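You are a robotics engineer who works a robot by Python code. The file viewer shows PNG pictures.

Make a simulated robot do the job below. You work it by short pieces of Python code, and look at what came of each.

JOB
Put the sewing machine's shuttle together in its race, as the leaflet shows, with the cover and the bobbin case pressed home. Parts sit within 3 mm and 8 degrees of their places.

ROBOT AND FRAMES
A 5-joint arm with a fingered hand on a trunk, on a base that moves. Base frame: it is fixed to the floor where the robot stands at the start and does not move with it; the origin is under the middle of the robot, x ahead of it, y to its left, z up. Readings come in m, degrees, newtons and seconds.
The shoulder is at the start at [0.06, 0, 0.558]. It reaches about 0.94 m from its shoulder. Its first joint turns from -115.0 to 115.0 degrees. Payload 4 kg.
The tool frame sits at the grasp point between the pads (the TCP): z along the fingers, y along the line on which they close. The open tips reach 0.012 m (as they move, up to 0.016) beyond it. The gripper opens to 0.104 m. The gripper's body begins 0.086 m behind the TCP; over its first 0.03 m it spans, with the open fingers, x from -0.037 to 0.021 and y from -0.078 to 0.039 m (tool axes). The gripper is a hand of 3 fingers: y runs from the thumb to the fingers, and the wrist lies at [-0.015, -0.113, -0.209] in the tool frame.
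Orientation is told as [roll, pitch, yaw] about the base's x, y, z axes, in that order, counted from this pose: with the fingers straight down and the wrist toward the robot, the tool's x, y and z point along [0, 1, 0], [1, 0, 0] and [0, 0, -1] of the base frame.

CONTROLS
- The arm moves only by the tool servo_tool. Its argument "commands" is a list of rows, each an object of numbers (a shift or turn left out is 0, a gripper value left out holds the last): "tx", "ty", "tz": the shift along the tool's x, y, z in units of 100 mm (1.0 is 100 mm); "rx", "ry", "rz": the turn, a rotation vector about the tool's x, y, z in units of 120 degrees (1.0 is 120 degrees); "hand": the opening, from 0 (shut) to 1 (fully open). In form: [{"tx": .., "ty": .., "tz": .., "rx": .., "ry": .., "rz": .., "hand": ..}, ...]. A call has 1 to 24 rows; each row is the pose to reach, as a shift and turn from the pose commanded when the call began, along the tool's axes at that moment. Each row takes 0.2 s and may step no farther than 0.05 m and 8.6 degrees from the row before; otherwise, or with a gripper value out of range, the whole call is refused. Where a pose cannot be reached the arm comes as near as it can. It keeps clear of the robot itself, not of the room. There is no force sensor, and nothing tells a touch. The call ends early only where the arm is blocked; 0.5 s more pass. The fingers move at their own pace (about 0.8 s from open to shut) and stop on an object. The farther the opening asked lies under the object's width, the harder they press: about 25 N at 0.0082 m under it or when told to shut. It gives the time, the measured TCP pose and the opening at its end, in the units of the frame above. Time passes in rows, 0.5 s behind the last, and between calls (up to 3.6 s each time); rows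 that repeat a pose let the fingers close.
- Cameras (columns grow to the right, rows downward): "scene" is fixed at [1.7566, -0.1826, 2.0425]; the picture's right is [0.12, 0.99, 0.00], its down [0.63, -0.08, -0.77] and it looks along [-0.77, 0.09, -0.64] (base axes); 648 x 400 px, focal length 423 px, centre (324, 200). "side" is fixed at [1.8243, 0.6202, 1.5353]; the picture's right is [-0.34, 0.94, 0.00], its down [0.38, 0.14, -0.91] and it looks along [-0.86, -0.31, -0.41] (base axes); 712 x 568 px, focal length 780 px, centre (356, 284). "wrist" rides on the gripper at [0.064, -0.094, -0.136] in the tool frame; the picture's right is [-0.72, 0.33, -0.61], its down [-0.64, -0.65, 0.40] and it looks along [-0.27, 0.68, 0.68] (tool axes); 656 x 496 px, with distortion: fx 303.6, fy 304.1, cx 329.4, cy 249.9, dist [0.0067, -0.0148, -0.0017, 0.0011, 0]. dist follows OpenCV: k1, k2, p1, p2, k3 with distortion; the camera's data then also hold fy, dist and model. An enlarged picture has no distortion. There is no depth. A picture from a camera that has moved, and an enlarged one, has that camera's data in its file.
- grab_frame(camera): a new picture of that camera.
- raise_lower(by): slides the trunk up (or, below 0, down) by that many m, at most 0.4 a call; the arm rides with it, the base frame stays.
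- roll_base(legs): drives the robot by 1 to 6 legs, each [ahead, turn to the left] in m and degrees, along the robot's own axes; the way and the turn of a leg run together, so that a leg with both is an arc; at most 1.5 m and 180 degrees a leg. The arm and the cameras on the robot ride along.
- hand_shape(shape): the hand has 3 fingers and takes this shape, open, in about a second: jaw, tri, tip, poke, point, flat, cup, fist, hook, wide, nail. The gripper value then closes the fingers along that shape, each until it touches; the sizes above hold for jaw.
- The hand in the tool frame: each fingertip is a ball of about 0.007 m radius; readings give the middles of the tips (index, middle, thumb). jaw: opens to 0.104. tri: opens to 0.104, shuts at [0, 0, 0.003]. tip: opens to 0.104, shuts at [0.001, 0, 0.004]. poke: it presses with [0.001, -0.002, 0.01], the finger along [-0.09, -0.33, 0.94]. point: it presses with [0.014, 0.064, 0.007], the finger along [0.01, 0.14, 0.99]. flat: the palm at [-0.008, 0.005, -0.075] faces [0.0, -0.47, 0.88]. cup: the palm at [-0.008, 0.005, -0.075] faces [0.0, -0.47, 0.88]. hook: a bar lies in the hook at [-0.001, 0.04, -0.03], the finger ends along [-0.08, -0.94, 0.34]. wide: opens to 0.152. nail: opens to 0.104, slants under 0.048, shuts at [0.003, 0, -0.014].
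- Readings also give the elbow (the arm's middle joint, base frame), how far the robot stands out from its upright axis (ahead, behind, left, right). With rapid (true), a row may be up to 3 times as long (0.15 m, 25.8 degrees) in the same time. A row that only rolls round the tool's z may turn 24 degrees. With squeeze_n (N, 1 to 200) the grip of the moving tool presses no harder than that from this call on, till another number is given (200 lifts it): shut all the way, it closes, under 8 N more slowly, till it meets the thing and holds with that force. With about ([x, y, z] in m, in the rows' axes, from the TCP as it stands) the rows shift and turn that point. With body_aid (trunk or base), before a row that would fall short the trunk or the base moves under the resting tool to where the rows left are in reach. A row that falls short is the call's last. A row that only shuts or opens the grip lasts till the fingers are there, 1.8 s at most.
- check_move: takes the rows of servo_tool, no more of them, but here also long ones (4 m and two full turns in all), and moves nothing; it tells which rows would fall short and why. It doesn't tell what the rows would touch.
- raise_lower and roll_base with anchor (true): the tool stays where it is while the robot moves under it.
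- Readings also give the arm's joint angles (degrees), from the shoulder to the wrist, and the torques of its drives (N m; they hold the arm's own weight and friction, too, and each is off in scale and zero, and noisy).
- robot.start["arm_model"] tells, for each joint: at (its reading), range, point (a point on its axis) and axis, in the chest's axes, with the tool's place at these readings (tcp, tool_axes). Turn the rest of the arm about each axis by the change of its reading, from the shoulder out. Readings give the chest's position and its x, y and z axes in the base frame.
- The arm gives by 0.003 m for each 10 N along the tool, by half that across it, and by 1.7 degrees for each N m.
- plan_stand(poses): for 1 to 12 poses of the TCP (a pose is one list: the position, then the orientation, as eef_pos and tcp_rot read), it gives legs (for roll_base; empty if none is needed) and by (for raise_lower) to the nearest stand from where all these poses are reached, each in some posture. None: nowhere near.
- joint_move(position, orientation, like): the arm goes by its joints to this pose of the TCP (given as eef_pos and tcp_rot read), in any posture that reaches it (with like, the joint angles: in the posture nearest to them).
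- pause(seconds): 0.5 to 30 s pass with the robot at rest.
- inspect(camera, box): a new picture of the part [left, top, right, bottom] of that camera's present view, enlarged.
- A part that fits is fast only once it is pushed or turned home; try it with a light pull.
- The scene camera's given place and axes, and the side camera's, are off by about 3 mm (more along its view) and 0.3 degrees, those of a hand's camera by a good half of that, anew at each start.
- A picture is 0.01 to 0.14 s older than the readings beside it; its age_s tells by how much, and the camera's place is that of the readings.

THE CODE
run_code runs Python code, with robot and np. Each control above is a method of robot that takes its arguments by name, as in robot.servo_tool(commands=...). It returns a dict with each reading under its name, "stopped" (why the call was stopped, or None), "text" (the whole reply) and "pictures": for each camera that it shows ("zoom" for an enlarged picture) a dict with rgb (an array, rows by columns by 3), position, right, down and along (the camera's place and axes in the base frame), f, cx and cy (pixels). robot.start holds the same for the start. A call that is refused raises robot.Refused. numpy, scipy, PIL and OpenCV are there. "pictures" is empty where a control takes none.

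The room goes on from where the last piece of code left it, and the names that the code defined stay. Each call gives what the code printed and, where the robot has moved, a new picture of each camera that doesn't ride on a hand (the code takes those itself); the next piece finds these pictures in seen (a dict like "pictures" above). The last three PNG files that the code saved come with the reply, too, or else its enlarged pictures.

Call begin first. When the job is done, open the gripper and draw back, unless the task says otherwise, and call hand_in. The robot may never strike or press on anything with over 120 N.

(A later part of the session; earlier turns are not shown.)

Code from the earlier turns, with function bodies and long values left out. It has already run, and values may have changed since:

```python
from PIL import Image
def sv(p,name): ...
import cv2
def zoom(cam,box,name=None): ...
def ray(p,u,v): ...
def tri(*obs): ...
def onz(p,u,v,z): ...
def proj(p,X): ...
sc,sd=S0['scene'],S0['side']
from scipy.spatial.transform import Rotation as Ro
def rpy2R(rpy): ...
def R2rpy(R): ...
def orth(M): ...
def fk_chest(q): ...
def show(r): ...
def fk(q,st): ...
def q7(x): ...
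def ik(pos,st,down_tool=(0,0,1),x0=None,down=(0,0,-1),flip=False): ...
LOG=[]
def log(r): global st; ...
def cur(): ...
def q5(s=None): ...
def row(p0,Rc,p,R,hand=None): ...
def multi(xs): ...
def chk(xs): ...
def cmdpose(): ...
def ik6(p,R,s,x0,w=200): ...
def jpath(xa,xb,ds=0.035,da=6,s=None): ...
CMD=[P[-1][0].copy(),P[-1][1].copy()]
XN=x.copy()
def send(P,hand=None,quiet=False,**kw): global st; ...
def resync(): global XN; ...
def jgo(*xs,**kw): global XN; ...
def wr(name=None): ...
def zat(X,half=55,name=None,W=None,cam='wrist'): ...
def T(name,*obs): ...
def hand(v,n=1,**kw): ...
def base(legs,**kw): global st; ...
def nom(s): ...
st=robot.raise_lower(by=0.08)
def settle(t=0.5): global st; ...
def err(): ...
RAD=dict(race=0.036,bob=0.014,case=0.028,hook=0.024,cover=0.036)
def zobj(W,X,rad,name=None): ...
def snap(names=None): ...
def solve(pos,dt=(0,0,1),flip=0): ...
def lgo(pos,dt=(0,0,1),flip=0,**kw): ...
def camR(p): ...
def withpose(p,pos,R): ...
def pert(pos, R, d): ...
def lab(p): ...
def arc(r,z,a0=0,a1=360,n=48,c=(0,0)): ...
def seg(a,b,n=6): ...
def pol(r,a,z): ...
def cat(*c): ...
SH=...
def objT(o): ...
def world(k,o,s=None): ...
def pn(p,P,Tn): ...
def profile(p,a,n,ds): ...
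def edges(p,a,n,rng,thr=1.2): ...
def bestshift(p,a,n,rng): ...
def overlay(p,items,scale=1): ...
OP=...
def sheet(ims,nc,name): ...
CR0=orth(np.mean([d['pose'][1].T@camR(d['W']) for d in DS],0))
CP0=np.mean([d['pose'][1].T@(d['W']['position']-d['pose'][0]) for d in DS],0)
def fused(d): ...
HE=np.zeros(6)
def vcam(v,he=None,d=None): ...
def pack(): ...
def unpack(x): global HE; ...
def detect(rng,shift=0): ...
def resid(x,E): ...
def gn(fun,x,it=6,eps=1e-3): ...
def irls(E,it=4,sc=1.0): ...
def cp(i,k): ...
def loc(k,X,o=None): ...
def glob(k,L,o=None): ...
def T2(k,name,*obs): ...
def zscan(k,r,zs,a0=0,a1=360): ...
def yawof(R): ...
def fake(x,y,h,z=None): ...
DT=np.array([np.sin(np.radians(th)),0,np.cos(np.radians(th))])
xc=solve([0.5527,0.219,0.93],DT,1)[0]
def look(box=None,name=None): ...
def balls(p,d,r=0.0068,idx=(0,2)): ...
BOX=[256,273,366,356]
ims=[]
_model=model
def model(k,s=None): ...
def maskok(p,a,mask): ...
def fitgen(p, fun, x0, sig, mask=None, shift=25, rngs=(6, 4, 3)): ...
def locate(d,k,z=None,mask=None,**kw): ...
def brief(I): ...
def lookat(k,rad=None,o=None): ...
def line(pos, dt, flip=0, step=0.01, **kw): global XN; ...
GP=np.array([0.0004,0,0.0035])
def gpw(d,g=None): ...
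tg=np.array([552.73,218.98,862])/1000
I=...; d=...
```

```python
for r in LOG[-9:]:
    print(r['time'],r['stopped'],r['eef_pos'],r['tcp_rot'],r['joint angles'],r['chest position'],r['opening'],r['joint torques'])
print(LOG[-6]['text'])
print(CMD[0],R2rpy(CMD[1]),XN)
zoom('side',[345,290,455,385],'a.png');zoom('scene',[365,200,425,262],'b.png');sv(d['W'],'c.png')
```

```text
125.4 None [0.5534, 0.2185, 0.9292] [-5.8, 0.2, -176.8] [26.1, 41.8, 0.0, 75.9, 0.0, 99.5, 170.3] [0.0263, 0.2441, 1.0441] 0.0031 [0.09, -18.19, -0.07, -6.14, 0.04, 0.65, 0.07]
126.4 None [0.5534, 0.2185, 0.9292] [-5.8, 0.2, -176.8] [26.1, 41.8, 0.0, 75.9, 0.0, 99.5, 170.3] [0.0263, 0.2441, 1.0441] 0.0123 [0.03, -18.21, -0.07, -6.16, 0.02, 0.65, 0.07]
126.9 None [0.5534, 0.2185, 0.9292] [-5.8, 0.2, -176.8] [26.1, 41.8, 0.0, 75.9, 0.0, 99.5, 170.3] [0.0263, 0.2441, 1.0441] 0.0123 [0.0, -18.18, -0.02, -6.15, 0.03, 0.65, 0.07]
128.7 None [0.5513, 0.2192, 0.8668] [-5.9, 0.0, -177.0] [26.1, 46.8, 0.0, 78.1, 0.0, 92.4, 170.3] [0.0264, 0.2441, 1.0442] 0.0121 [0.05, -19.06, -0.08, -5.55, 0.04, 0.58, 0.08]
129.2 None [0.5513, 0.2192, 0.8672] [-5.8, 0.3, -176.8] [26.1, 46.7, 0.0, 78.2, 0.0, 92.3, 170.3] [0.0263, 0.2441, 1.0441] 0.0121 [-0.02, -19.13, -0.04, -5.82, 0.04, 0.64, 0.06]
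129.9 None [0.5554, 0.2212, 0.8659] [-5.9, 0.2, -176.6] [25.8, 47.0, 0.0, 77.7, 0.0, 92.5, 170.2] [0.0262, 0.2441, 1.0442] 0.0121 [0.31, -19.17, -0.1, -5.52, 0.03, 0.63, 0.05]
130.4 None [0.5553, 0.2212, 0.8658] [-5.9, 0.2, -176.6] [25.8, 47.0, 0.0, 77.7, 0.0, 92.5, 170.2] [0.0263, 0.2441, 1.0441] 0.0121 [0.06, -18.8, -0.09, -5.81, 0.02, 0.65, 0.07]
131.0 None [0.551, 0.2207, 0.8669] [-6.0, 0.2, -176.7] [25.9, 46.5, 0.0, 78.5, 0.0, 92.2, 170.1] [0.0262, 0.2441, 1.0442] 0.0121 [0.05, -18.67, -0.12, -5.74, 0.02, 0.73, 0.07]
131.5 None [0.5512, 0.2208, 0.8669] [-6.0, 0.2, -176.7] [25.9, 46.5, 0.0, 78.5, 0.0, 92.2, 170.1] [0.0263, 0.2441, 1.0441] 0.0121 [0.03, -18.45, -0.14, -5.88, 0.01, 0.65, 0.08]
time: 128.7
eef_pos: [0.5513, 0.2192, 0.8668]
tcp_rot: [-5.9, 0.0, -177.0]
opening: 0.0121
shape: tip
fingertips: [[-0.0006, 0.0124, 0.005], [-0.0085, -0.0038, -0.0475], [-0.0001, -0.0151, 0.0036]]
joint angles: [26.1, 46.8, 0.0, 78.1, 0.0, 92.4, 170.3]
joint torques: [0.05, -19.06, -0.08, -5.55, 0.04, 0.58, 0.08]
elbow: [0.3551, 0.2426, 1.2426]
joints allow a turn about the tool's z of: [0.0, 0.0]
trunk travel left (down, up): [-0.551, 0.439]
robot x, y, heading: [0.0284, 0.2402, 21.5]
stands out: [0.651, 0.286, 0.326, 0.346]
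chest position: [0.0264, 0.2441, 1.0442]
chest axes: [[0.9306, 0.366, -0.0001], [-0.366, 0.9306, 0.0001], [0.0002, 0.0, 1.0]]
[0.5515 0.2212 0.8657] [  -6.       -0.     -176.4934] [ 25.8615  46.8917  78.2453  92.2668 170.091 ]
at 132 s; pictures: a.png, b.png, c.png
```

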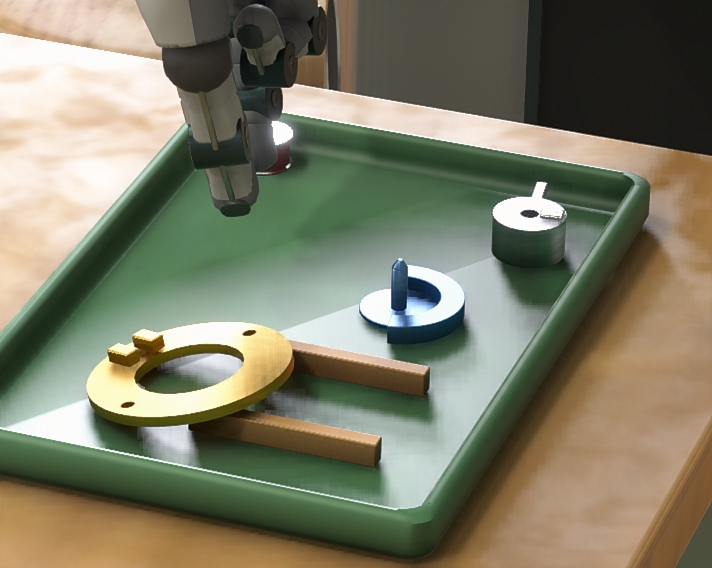

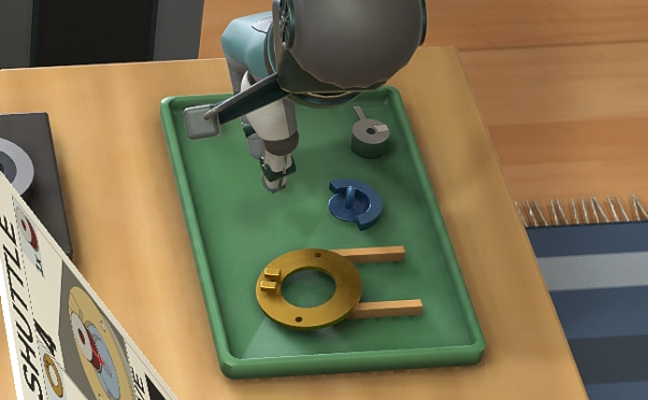

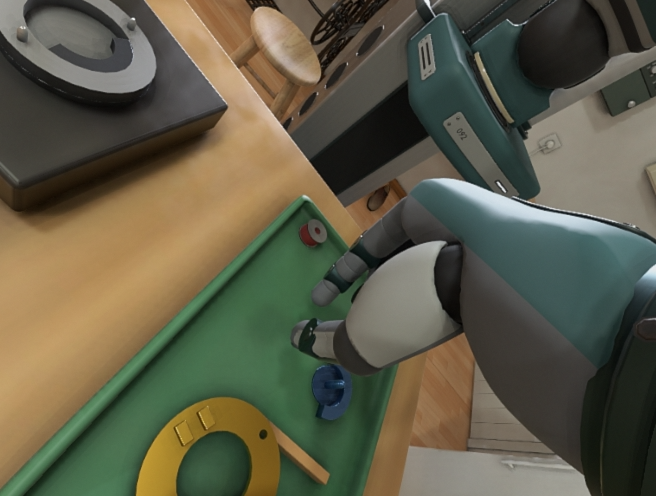

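```python
print(onz(d['Wc'],338,384,0.8438))
line([0.552,0.26,0.91],DT)
def find(k,o0=None,free=None,mask=None,rad=None,d=None,shift=30,sig=None):
    o0=np.array(OP[k] if o0 is None else o0,float)
    if d is None: d=lookat(k,rad,o0)
    z=d['z'];sig=sig or [5,5,0.7,1e-3,1e-3,10]
    o,I=fitgen(z,lambda x:(z,*world(k,x)),o0,sig,mask,shift)
    return o,I,d
def ov(d,I,extra=[]): return overlay(d['z'],[(I['e'],(0,255,0)),(I['bad'],(255,0,0))]+extra)
X=onz(d['Wc'],338,384,0.8438);o0=OP['hook'].copy();o0[:2]=X[:2]*1000
o,I,d=find('hook',o0,rad=0.03);print(o,brief(I));Image.fromarray(ov(d,I)).save('a.png');sv(d['W'],'b.png')
for k in ('cover','bob','race'):
    oo,II,dd=find(k);print(k,oo-OP[k],brief(II))
```

```text
[0.5645 0.2739 0.8438]
[560.9899 274.9382 830.8676   0.      -0.     103.7237] {'n': 111, 'inl': 97, 'med': 0.24, 'sd': array([0.13, 0.12, 0.29, 0.  , 0.  , 0.18])}
cover [ 0.4802 -0.3932 -0.679  -0.     -0.      0.0165] {'n': 120, 'inl': 119, 'med': 0.12, 'sd': array([0.03, 0.04, 0.16, 0.  , 0.  , 0.15])}
bob [ 0.845  -0.4254 -0.0565 -0.     -0.     -1.059 ] {'n': 63, 'inl': 63, 'med': 0.11, 'sd': array([0.56, 0.03, 0.62, 0.  , 0.  , 5.67])}
race [ 0.6883 -0.2111 -0.2416 -0.      0.      0.8358] {'n': 96, 'inl': 87, 'med': 0.36, 'sd': array([0.16, 0.17, 0.22, 0.  , 0.  , 0.27])}
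at 135 s; pictures: scene, side, a.png, b.png
```

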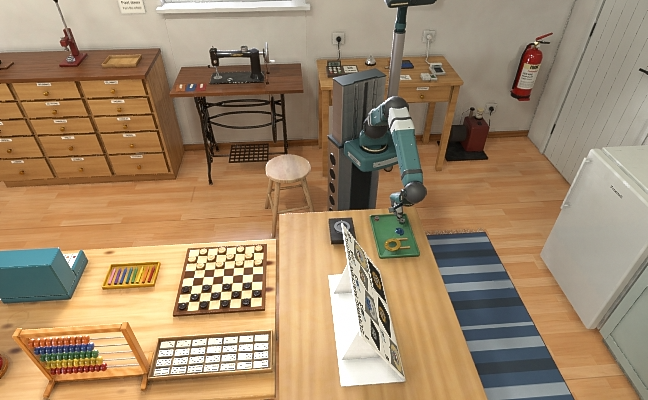

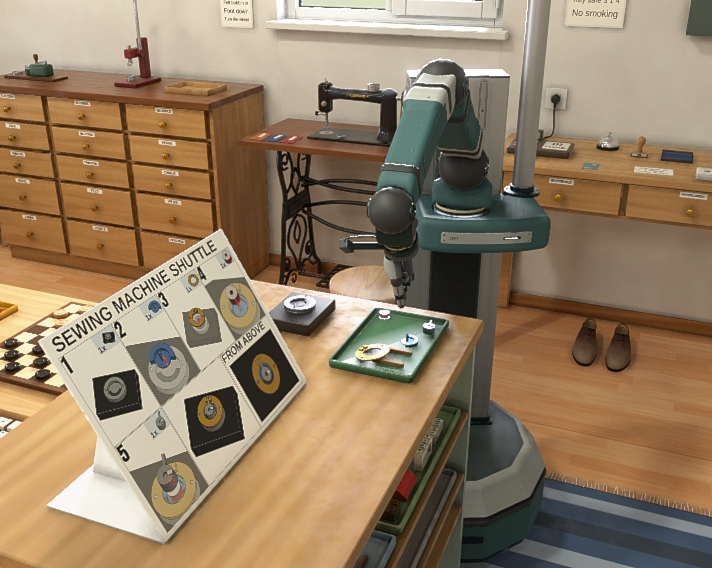

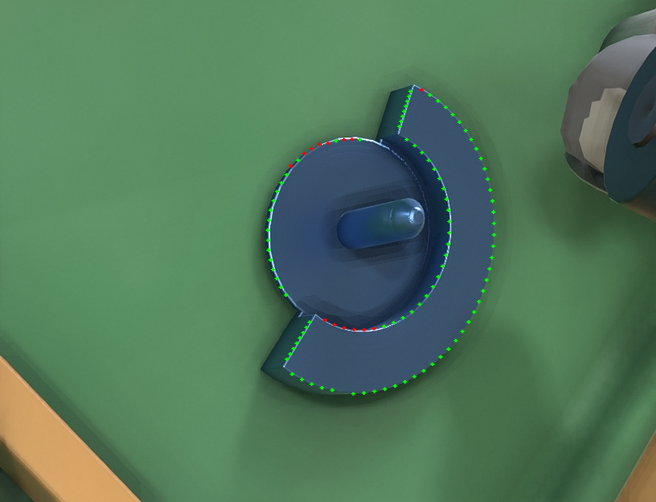

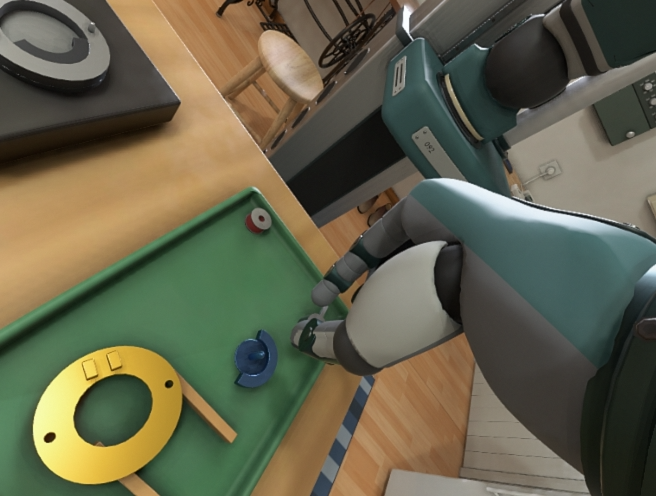

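```python
d=lookat('cover');I=locate(d,'cover');z=zobj(d['Wc'],o[:3]/1000,0.026);lab(z);d['z']=withpose(z,*d['cam'])
o,I,d=find('hook',o,d=d);print(o,brief(I));OP['hook']=o.copy();OP['hook'][2]=831.3
cx,cy=st['chest position'][:2]
for hp in (22,45,60):
    x1,R1,e1=ik(np.array([.5605,.2753,.843]),fake(cx,cy,hp),DT,flip=1)
    out=[]
    for hq in (-30,-45,-60,-75):
        x2,R2,e2=ik(np.array([.5322,.0436,.87]),fake(cx,cy,hq),DT);out.append(round(np.degrees(Ro.from_matrix(R2@R1.T).as_rotvec())[2],1))
    print(hp,x1.round(1),round(e1,2),out,x2.round(1))
```

```text
[560.3905 275.3924 831.2387   0.      -0.     103.7478] {'n': 111, 'inl': 101, 'med': 0.27, 'sd': array([0.12, 0.11, 0.25, 0.  , 0.  , 0.16])}
22 [ 19.9  50.1  76.3  91.  170.1] 0.0 [np.float64(156.3), np.float64(158.0), np.float64(159.6), np.float64(160.7)] [-57.8  21.7 122.6  -1.7  -9.9]
45 [ 45.3  52.3  72.   93.  170.1] 0.0 [np.float64(158.7), np.float64(160.4), np.float64(161.9), np.float64(163.1)] [-57.8  21.7 122.6  -1.7  -9.9]
60 [ 61.4  54.6  67.7  95.1 170.1] 0.0 [np.float64(159.7), np.float64(161.5), np.float64(163.0), np.float64(164.2)] [-57.8  21.7 122.6  -1.7  -9.9]
at 136 s; pictures: scene, side, 320_zoom.png, 321_zoom.png
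```

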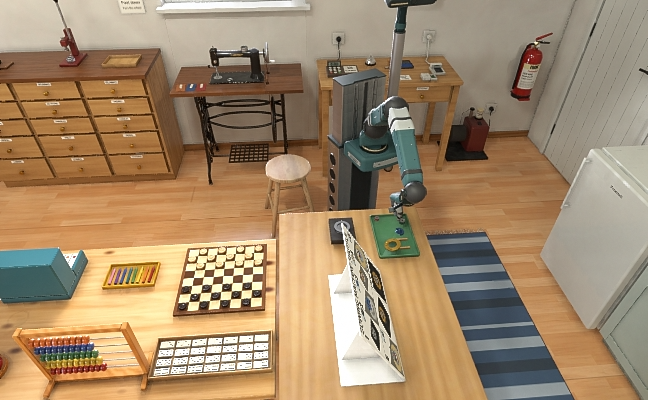

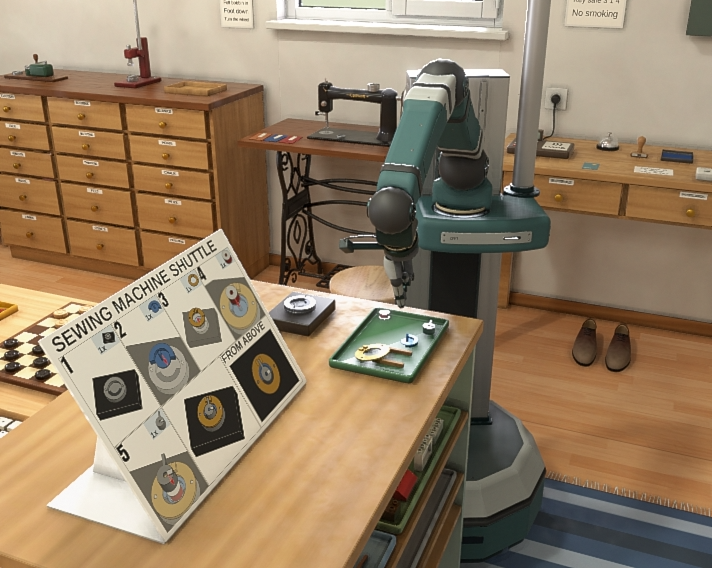

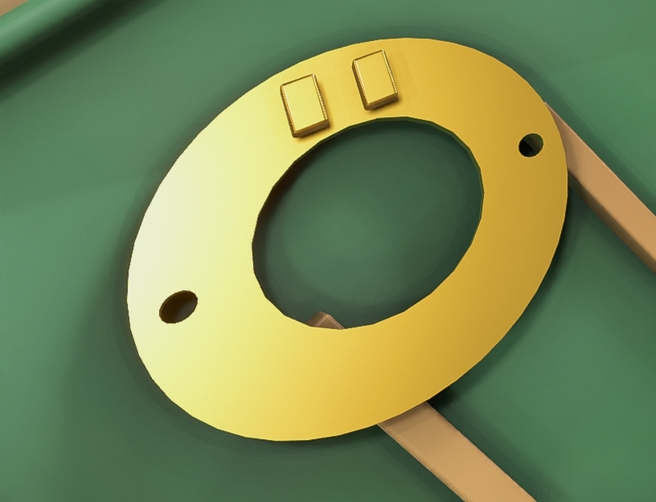

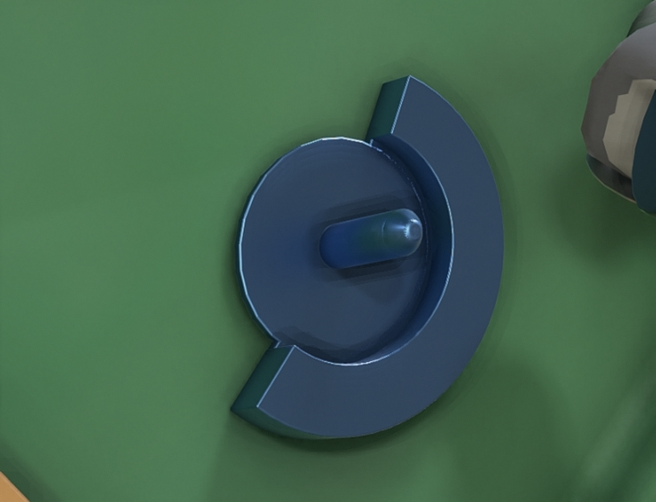

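```python
line([0.552,0.27,0.97],DT)
base([[0,33],[0.025,0]]);resync()
xc=solve([0.5604,0.2754,0.95],DT,1)[0];print(xc);jgo(xc)
def servo(k,tg,dt,g=None,n=4,tol=0.3,mask=None,minin=40):
    for i in range(n+1):
        d=lookat(k);r0=gpw(d,g);I=locate(d,k,mask=mask);e=np.array(tg)/1000-gpw(d,g)
        print('err',(e*1000).round(2),'by readings',(np.array(tg)-r0*1000).round(2),I['n'],I['inl'],I['med'])
        if I['inl']<minin or I['inl']<0.5*I['n']: print('BAD FIT');d['ok']=False;return d,I
        if np.abs(e).max()*1000<tol or i==n:break
        line(CMD[0]+e,dt)
    d['ok']=True;return d,I
tg=np.array([*OP['hook'][:2],870])
line(tg/1000-CMD[1]@GP,DT)
d,I=servo('hook',tg,DT)
Image.fromarray(ov(d,I,[(balls(d['z'],d),(255,255,0))])).save('a.png')
```

```text
{'stopped': None, 'time': 140.5, 'eef_pos': [0.4664, 0.5709, 0.9714], 'tcp_rot': [-5.9, 0.1, -137.7], 'opening': 0.0121, 'joint angles': [19.9, 38.7, 0.0, 74.5, 0.0, 104.1, 170.3], 'robot x, y, heading': [0.0411, 0.2577, 54.5], 'chest position': [0.0412, 0.2635, 1.0422]}
[[0.5804, 0.8143, 0.0003], [-0.8143, 0.5804, 0.0], [-0.0002, -0.0002, 1.0]] ['stands out: [0.671, 0.286, 0.326, 0.326]']
resync [0.4669 0.5707 0.9747] [  -5.8822    0.0691 -137.6541] [ 19.9692  38.3038  74.2181 104.8189 170.2436] 0.09715987500633745
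[ 57.845   42.9583  70.3206 104.1404 170.1153]
{'stopped': None, 'time': 142.6, 'eef_pos': [0.5608, 0.2765, 0.952], 'tcp_rot': [-6.0, -0.2, -175.4], 'opening': 0.0121, 'joint angles': [57.7, 43.1, 0.0, 70.0, 0.0, 104.6, 170.2], 'robot x, y, heading': [0.0411, 0.2577, 54.5], 'chest position': [0.0414, 0.2636, 1.0421]}
err [ 0.26  0.38 -0.98] by readings [ 0.63  0.77 -0.69] 104 89 0.22
err [ 0.1  -0.62  0.22] by readings [ 0.27 -0.29  0.65] 103 91 0.24
err [ 0.   -0.25  0.38] by readings [ 0.16 -0.13  0.99] 102 85 0.3
err [-0.08 -0.18  0.26] by readings [-0.65  0.03  1.07] 101 87 0.32
at 148 s; pictures: scene, side, a.png
```

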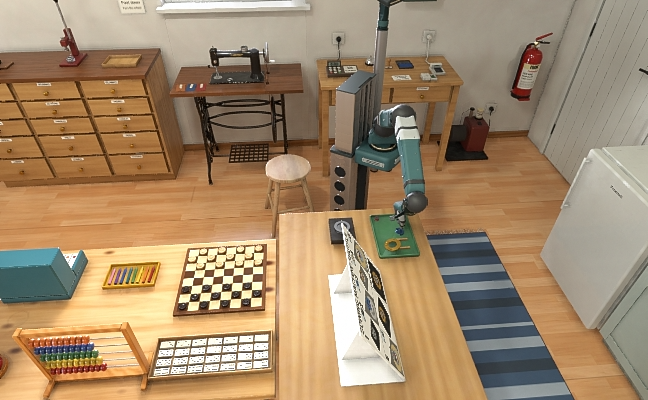

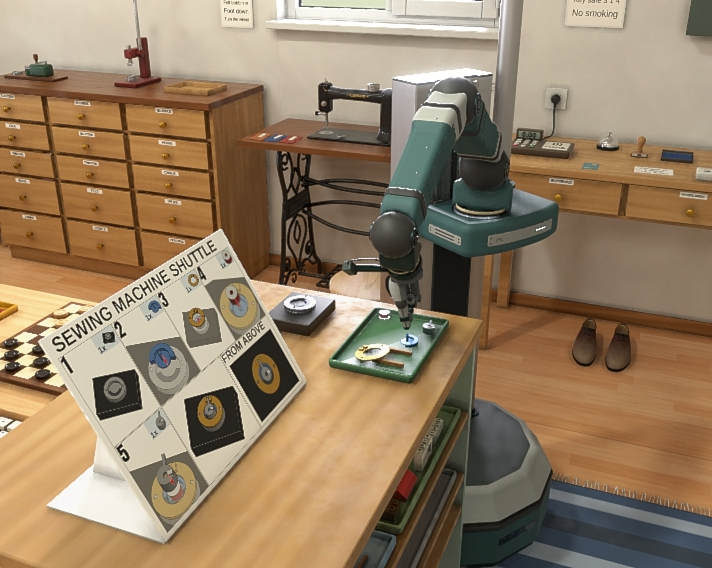

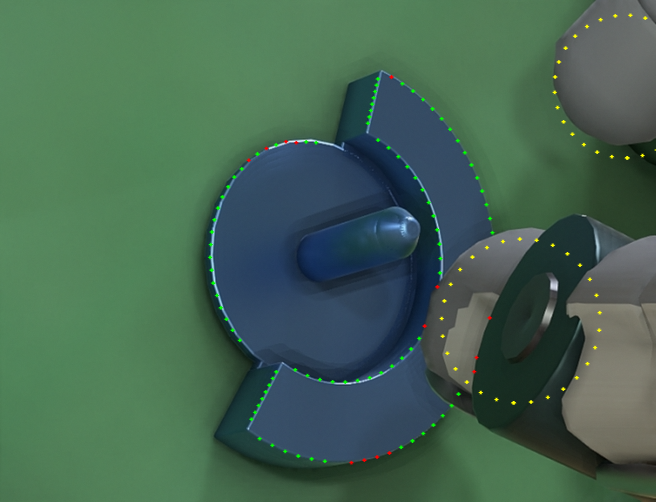

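```python
def bluemask(p,a):
    im=np.asarray(p['rgb']).astype(int);m=((im[...,2]>im[...,0]+18)&(im[...,2]>im[...,1]+6)).astype('uint8')
    m=cv2.dilate(cv2.morphologyEx(m,cv2.MORPH_OPEN,np.ones((5,5))),np.ones((13,13)));H,Wd=m.shape
    return m[np.clip(a[:,1].astype(int),0,H-1),np.clip(a[:,0].astype(int),0,Wd-1)]>0
line(CMD[0]+[0,0,-0.018],DT,step=0.006)
d,I=servo('hook',[*OP['hook'][:2],852],DT,n=2)
if d['ok']:
    line(CMD[0]+[0,0,-0.012],DT,step=0.004)
    d,I=servo('hook',[*OP['hook'][:2],839.2],DT,n=2)
Image.fromarray(ov(d,I,[(balls(d['z'],d),(255,255,0))])).save('a.png')
zat(OP['hook'][:3]/1000+[0,0,0.012],25,'b.png',cam='side');zat(OP['hook'][:3]/1000+[0,0,0.012],16,'c.png',cam='scene')
```

```text
err [-0.45 -0.07  0.16] by readings [-0.81 -0.24  0.3 ] 86 68 0.25
err [ 0.46 -0.22 -0.71] by readings [-0.02 -0.17 -1.11] 88 73 0.32
err [ 0.4  -0.21  0.49] by readings [ 1.04 -0.16  0.31] 84 67 0.27
err [ 0.48  0.62 -0.92] by readings [-0.45  0.82 -0.22] 60 43 0.42
err [-0.   -0.1  -0.97] by readings [-0.22  0.01 -0.45] 60 55 0.38
err [ 0.19 -0.3  -0.67] by readings [ 0.   -0.4  -0.05] 61 51 0.36
at 155 s; pictures: scene, side, a.png, b.png, c.png
```

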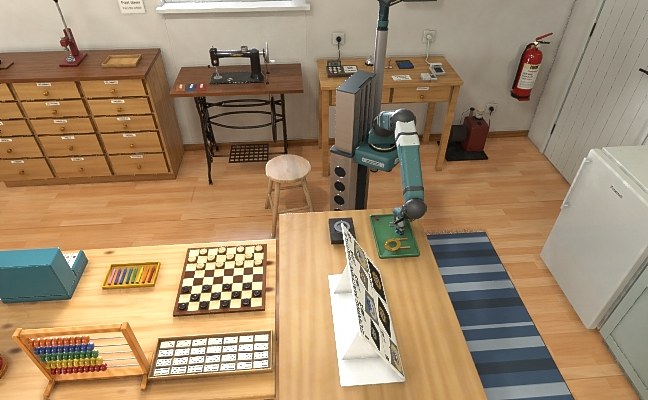

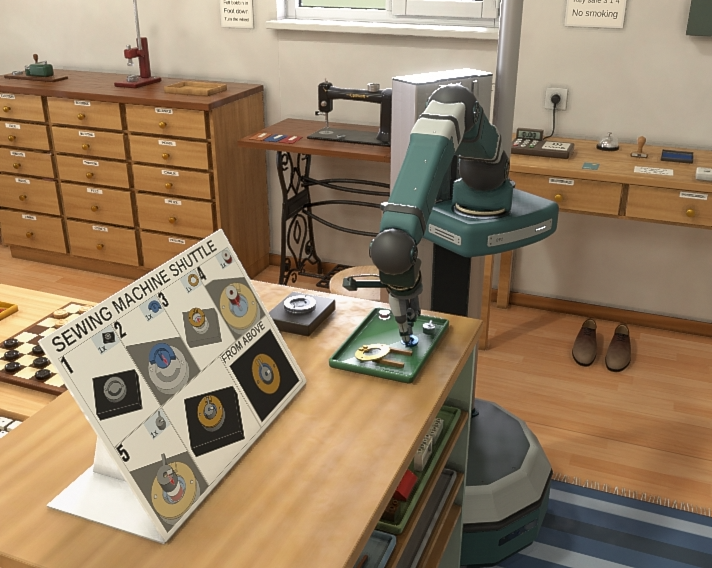

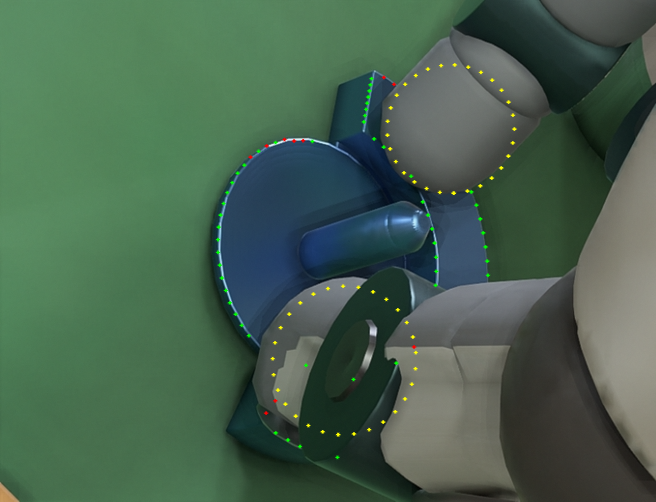

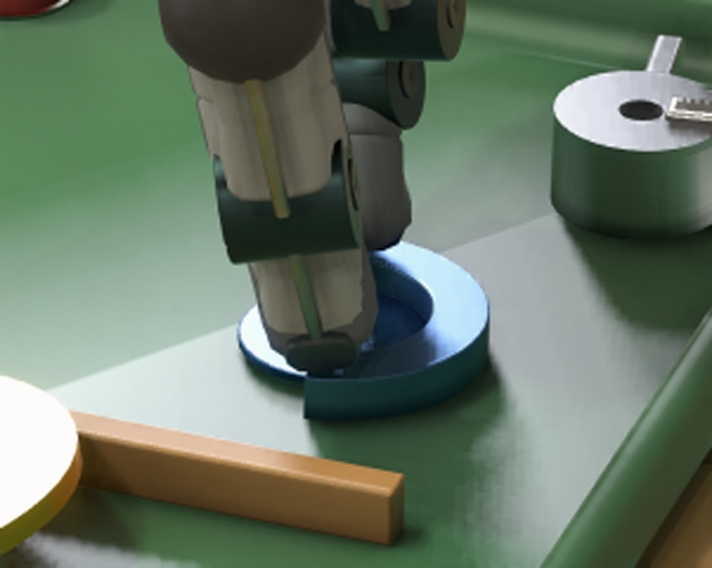

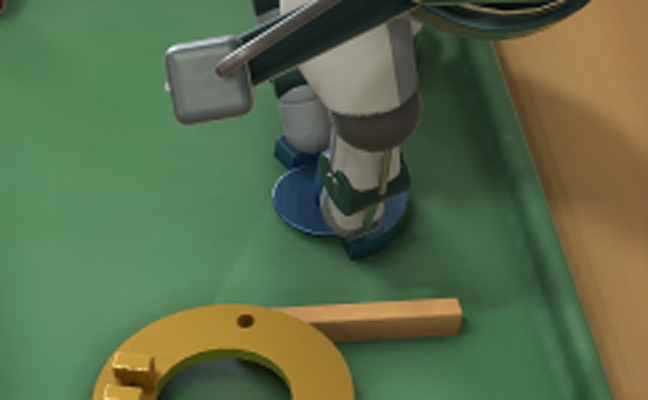

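```python
for r in LOG[-12:]: print(r['time'],r['eef_pos'],r['joint torques'],r['fingertips'][0],r['fingertips'][2])
print(CMD[0]+CMD[1]@GP)
for dz in (0.001,0.001,0.0005):
    line(CMD[0]+[0,0,dz],DT)
    d,I=servo('hook',[*OP['hook'][:2],839.2],DT,n=0);print(CMD[0]+CMD[1]@GP,st['joint torques'],st['fingertips'])
Image.fromarray(ov(d,I,[(balls(d['z'],d),(255,255,0))])).save('a.png')
```

```text
149.1 [0.5613, 0.2763, 0.8548] [0.06, -19.56, -0.09, -5.68, 0.02, 0.61, 0.08] [-0.0006, 0.0124, 0.005] [-0.0001, -0.0151, 0.0036]
149.6 [0.5613, 0.2763, 0.8551] [0.05, -19.72, -0.1, -5.81, 0.0, 0.65, 0.08] [-0.0006, 0.0124, 0.005] [-0.0001, -0.0151, 0.0036]
150.1 [0.5607, 0.2754, 0.8572] [0.04, -19.41, -0.07, -5.94, 0.04, 0.7, 0.08] [-0.0006, 0.0124, 0.005] [-0.0001, -0.0151, 0.0036]
150.6 [0.5607, 0.2754, 0.857] [-0.02, -19.1, -0.07, -5.86, 0.06, 0.65, 0.08] [-0.0006, 0.0124, 0.005] [-0.0001, -0.0151, 0.0036]
151.1 [0.5591, 0.2762, 0.8551] [0.1, -19.17, -0.02, -6.06, 0.03, 0.62, 0.08] [-0.0006, 0.0124, 0.005] [-0.0001, -0.0151, 0.0036]
151.6 [0.5592, 0.2762, 0.8552] [0.1, -19.57, -0.04, -5.81, 0.02, 0.65, 0.09] [-0.0006, 0.0124, 0.005] [-0.0001, -0.0151, 0.0036]
152.9 [0.561, 0.2746, 0.8435] [0.55, -17.61, -0.01, -5.46, 0.03, 0.19, 0.08] [-0.0006, 0.0124, 0.005] [-0.0001, -0.0151, 0.0036]
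153.4 [0.5611, 0.2745, 0.8431] [0.24, -17.98, -0.12, -5.16, 0.03, 0.31, 0.08] [0.0017, 0.0141, 0.0043] [-0.0001, -0.0151, 0.0036]
154.0 [0.5606, 0.2759, 0.8426] [-0.5, -16.92, -0.04, -5.17, 0.03, 0.0, 0.0] [0.0017, 0.0141, 0.0043] [-0.0001, -0.0151, 0.0036]
154.5 [0.5611, 0.2758, 0.843] [-1.1, -16.56, -0.06, -4.72, 0.03, -0.08, -0.01] [-0.0005, 0.0146, 0.004] [-0.0001, -0.0151, 0.0036]
154.9 [0.5609, 0.2761, 0.8426] [-1.03, -16.43, -0.07, -4.37, 0.03, -0.26, 0.02] [-0.0005, 0.0146, 0.004] [-0.0001, -0.0151, 0.0036]
155.4 [0.5609, 0.2762, 0.8426] [-0.86, -16.56, -0.04, -4.56, 0.02, -0.2, -0.04] [-0.0005, 0.0146, 0.004] [-0.0001, -0.0151, 0.0036]
[0.5612 0.2751 0.8372]
err [ 0.19 -0.12 -1.02] by readings [ 0.1   0.23 -0.49] 60 53 0.48
[0.5612 0.2751 0.8382] [0.91, -16.54, -0.09, -4.43, 0.02, 0.01, 0.08] [[-0.0005, 0.0146, 0.004], [-0.0085, -0.0038, -0.0475], [-0.0001, -0.0151, 0.0036]]
err [ 0.14  0.25 -1.01] by readings [ 0.48  0.76 -0.9 ] 63 54 0.49
[0.5612 0.2751 0.8392] [0.27, -18.15, -0.07, -4.9, 0.04, 0.37, 0.08] [[-0.0004, 0.0142, 0.0038], [-0.0085, -0.0038, -0.0475], [-0.0001, -0.0151, 0.0036]]
err [ 0.17  0.21 -0.97] by readings [ 0.48  0.72 -0.89] 56 52 0.48
[0.5612 0.2751 0.8397] [0.06, -18.14, -0.13, -5.11, 0.02, 0.4, 0.07] [[-0.0004, 0.0142, 0.0038], [-0.0085, -0.0038, -0.0475], [-0.0001, -0.0151, 0.0036]]
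at 158 s; pictures: scene, side, a.png
```

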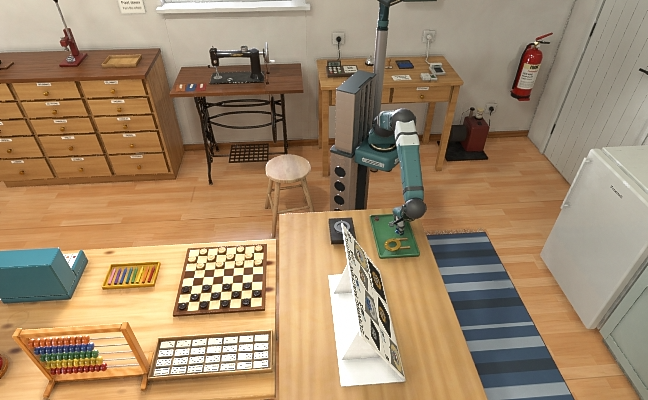

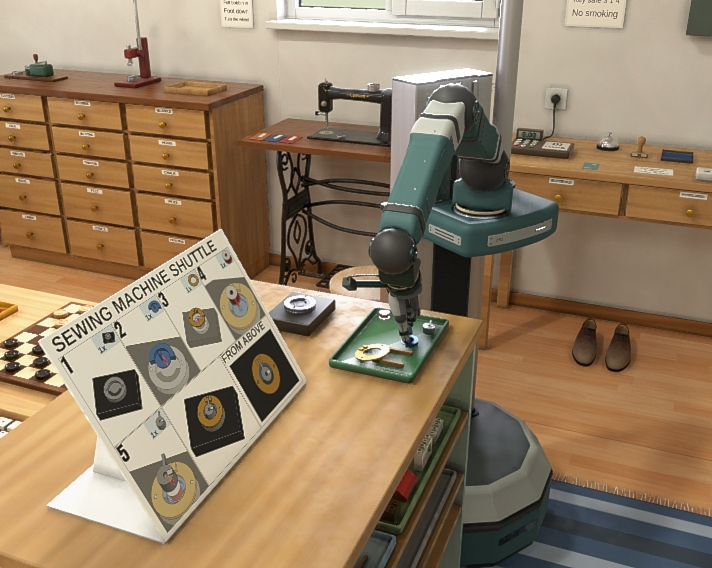

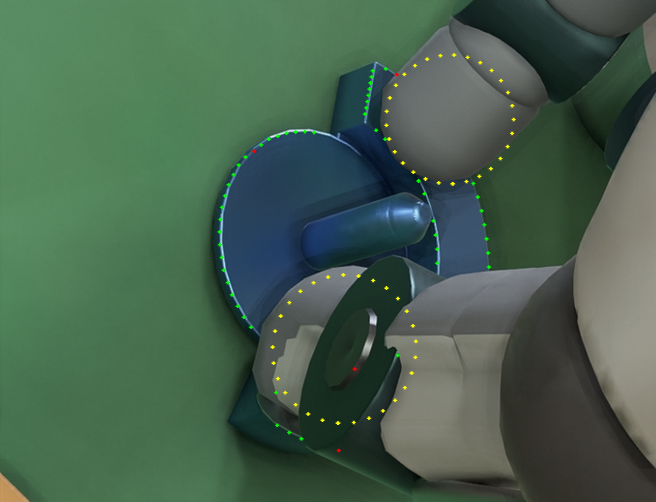

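```python
line(CMD[0]+[0,0,0.001],DT)
d,I=servo('hook',[*OP['hook'][:2],840.5],DT,n=0);print(st['joint torques'],st['fingertips'])
hand(0,3,squeeze_n=12);print(st['opening'],st['fingertips'],st['joint torques'])
d=lookat('hook')
o,I,d=find('hook',d=d,sig=[3,3,1,5,5,10],mask=bluemask);print(o,o-OP['hook'],brief(I))
Image.fromarray(ov(d,I,[(balls(d['z'],d),(255,255,0))])).save('a.png')
zat(OP['hook'][:3]/1000+[0,0,0.012],25,'b.png',cam='side')
```

```text
err [-0.08  0.11  0.27] by readings [0.4  0.63 0.43] 62 52 0.41
[0.16, -19.1, -0.06, -5.54, 0.04, 0.56, 0.06] [[-0.0004, 0.0142, 0.0029], [-0.0085, -0.0038, -0.0475], [-0.0001, -0.0151, 0.0036]]
0.0 [[0.0025, 0.0021, 0.0028], [-0.0086, -0.0036, -0.0526], [-0.0014, -0.0039, 0.0018]] [0.04, -19.51, -0.14, -5.58, 0.02, 0.62, 0.07]
[562.6323 274.7869 831.0867  -2.0715  -1.4902 103.7799] [ 2.2418 -0.6056 -0.2133 -2.0715 -1.4902  0.0322] {'n': 5, 'inl': 4, 'med': 0.46, 'sd': array([ 1.78,  1.2 ,  0.97,  4.43,  4.58, 10.  ])}
at 161 s; pictures: scene, side, a.png, b.png
```

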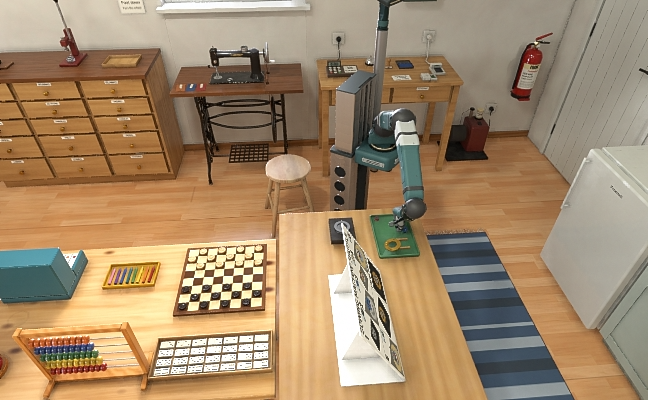

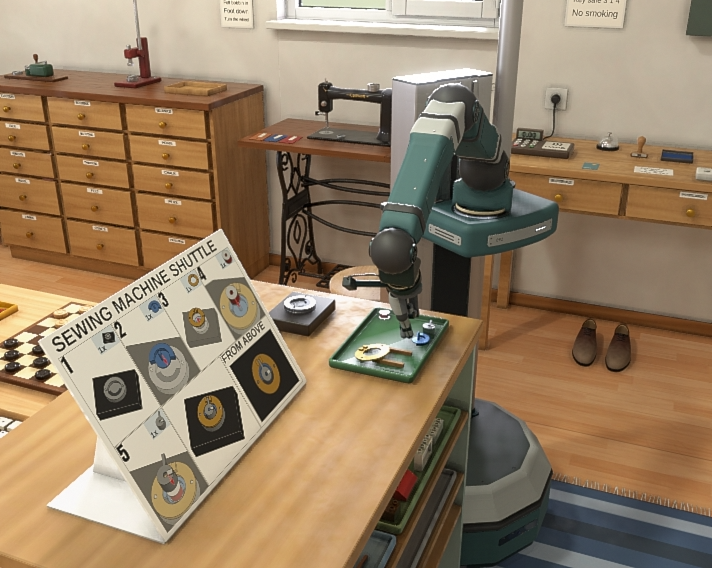

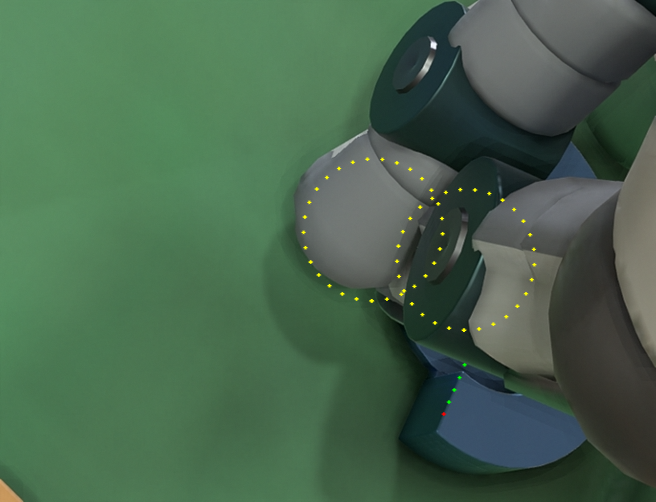

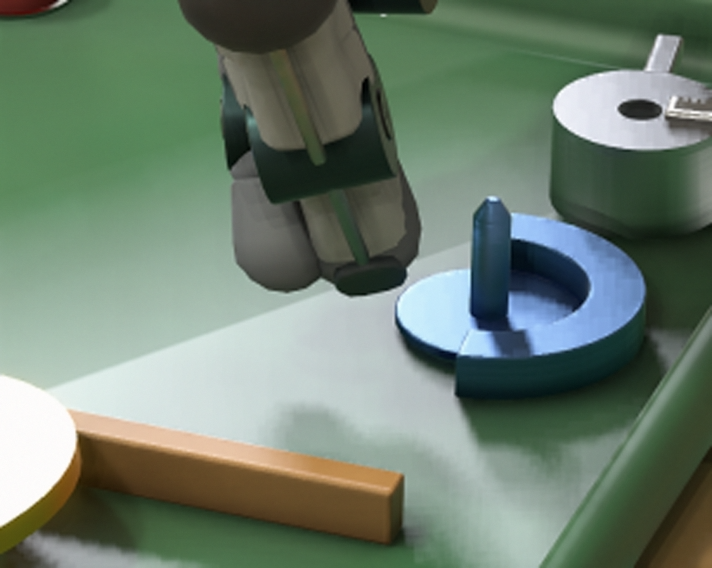

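```python
line(CMD[0]+[0,0,0.05],DT)
line([0.56,0.27,0.91],DT);hand(0.3,2,squeeze_n=200)
d=look();sv(d['W'],'a.png')
def blobs(d):
    im=d['W']['rgb'].astype(int);m=((im[...,2]>im[...,0]+25)&(im[...,2]>im[...,1]+10)).astype('uint8')
    n,l,s,c=cv2.connectedComponentsWithStats(m);return [(c[i].round(),s[i,4],onz(d['Wc'],*c[i],0.831)) for i in range(1,n) if s[i,4]>200]
print(blobs(d))
o0=OP['hook'].copy();o0[:2]=[555,300];zobj(d['Wc'],o0[:3]/1000,0.035,'b.png')
```

```text
[(array([516., 210.]), np.int32(229), array([-0.4843,  0.8508,  0.831 ])), (array([277., 342.]), np.int32(1016), array([0.5499, 0.2933, 0.831 ]))]
at 165 s; pictures: scene, side, a.png, b.png
```

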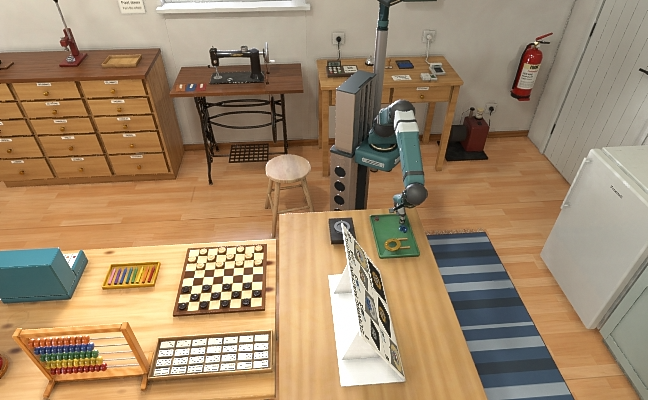

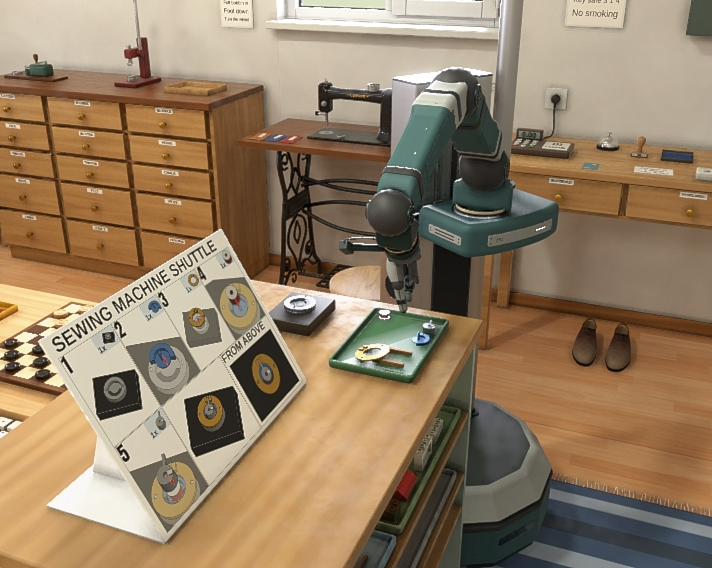

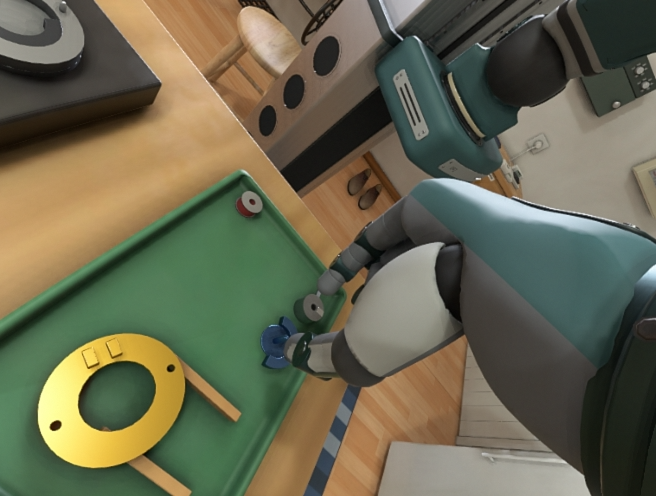

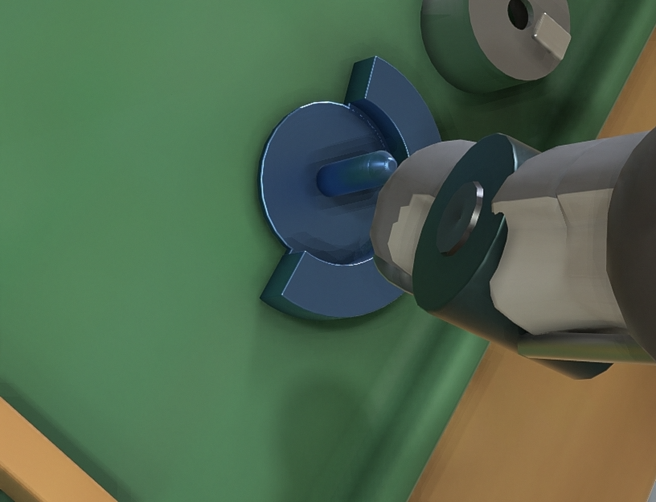

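```python
o0[:2]=[550,294]
o,I,d=find('hook',o0,mask=bluemask);print(o,brief(I));OP['hook']=o.copy();OP['hook'][2]=831.3
line([0.56,0.27,0.99],DT)
xa=solve([0.55,0.32,1.0],(0,0.59,0.8))[0];xa[3]-=22;xa[4]=90
p,R=fk(q7(xa),st);print(p,R.T,(np.array(sd['position'])-p)/np.linalg.norm(sd['position']-p))
jgo(xa)
ims=[]
for sh in ('tip','nail'):
    st=robot.hand_shape(shape=sh)
    for v in (0.2,0.05):
        hand(v,2);d=look();t,R=d['tool'];z=zat(t+R@[0,0,-0.012],22,cam='side');print(sh,v,st['opening'],st['fingertips'])
        ims.append(overlay(z,[(balls(z,d),(255,0,0)),(proj(z,t),(0,255,0))]))
sheet(ims,2,'a.png')
```

```text
[547.9339 293.3193 831.4483   0.      -0.     101.4523] {'n': 83, 'inl': 68, 'med': 0.49, 'sd': array([0.14, 0.13, 0.27, 0.  , 0.  , 0.19])}
[0.6875 0.3381 1.0242] [[ 0.9232 -0.0146  0.3841]
 [ 0.2185 -0.8022 -0.5557]
 [ 0.3162  0.5969 -0.7373]] [0.8896 0.2208 0.3999]
{'stopped': None, 'time': 171.0, 'eef_pos': [0.6868, 0.3392, 1.0255], 'tcp_rot': [27.4, 33.7, -74.7], 'opening': 0.0301, 'joint angles': [55.4, 22.9, 0.0, 90.3, 0.0, 44.2, 90.0], 'robot x, y, heading': [0.0411, 0.2576, 54.5], 'chest position': [0.0415, 0.2636, 1.0421]}
tip 0.2 0.0202 [[0.0, 0.0169, 0.0038], [-0.0087, -0.004, -0.0474], [-0.0004, -0.0196, 0.0027]]
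tip 0.05 0.0031 [[0.0011, 0.01, 0.005], [-0.0089, -0.0032, -0.0473], [-0.0001, -0.0111, 0.0026]]
nail 0.2 0.0205 [[0.0013, 0.0179, -0.0143], [-0.0093, -0.004, -0.0477], [0.0033, -0.018, -0.0151]]
nail 0.05 0.0051 [[0.0039, 0.0092, -0.0133], [-0.0093, -0.004, -0.0477], [0.0026, -0.0111, -0.0146]]
at 182 s; pictures: scene, side, a.png
```

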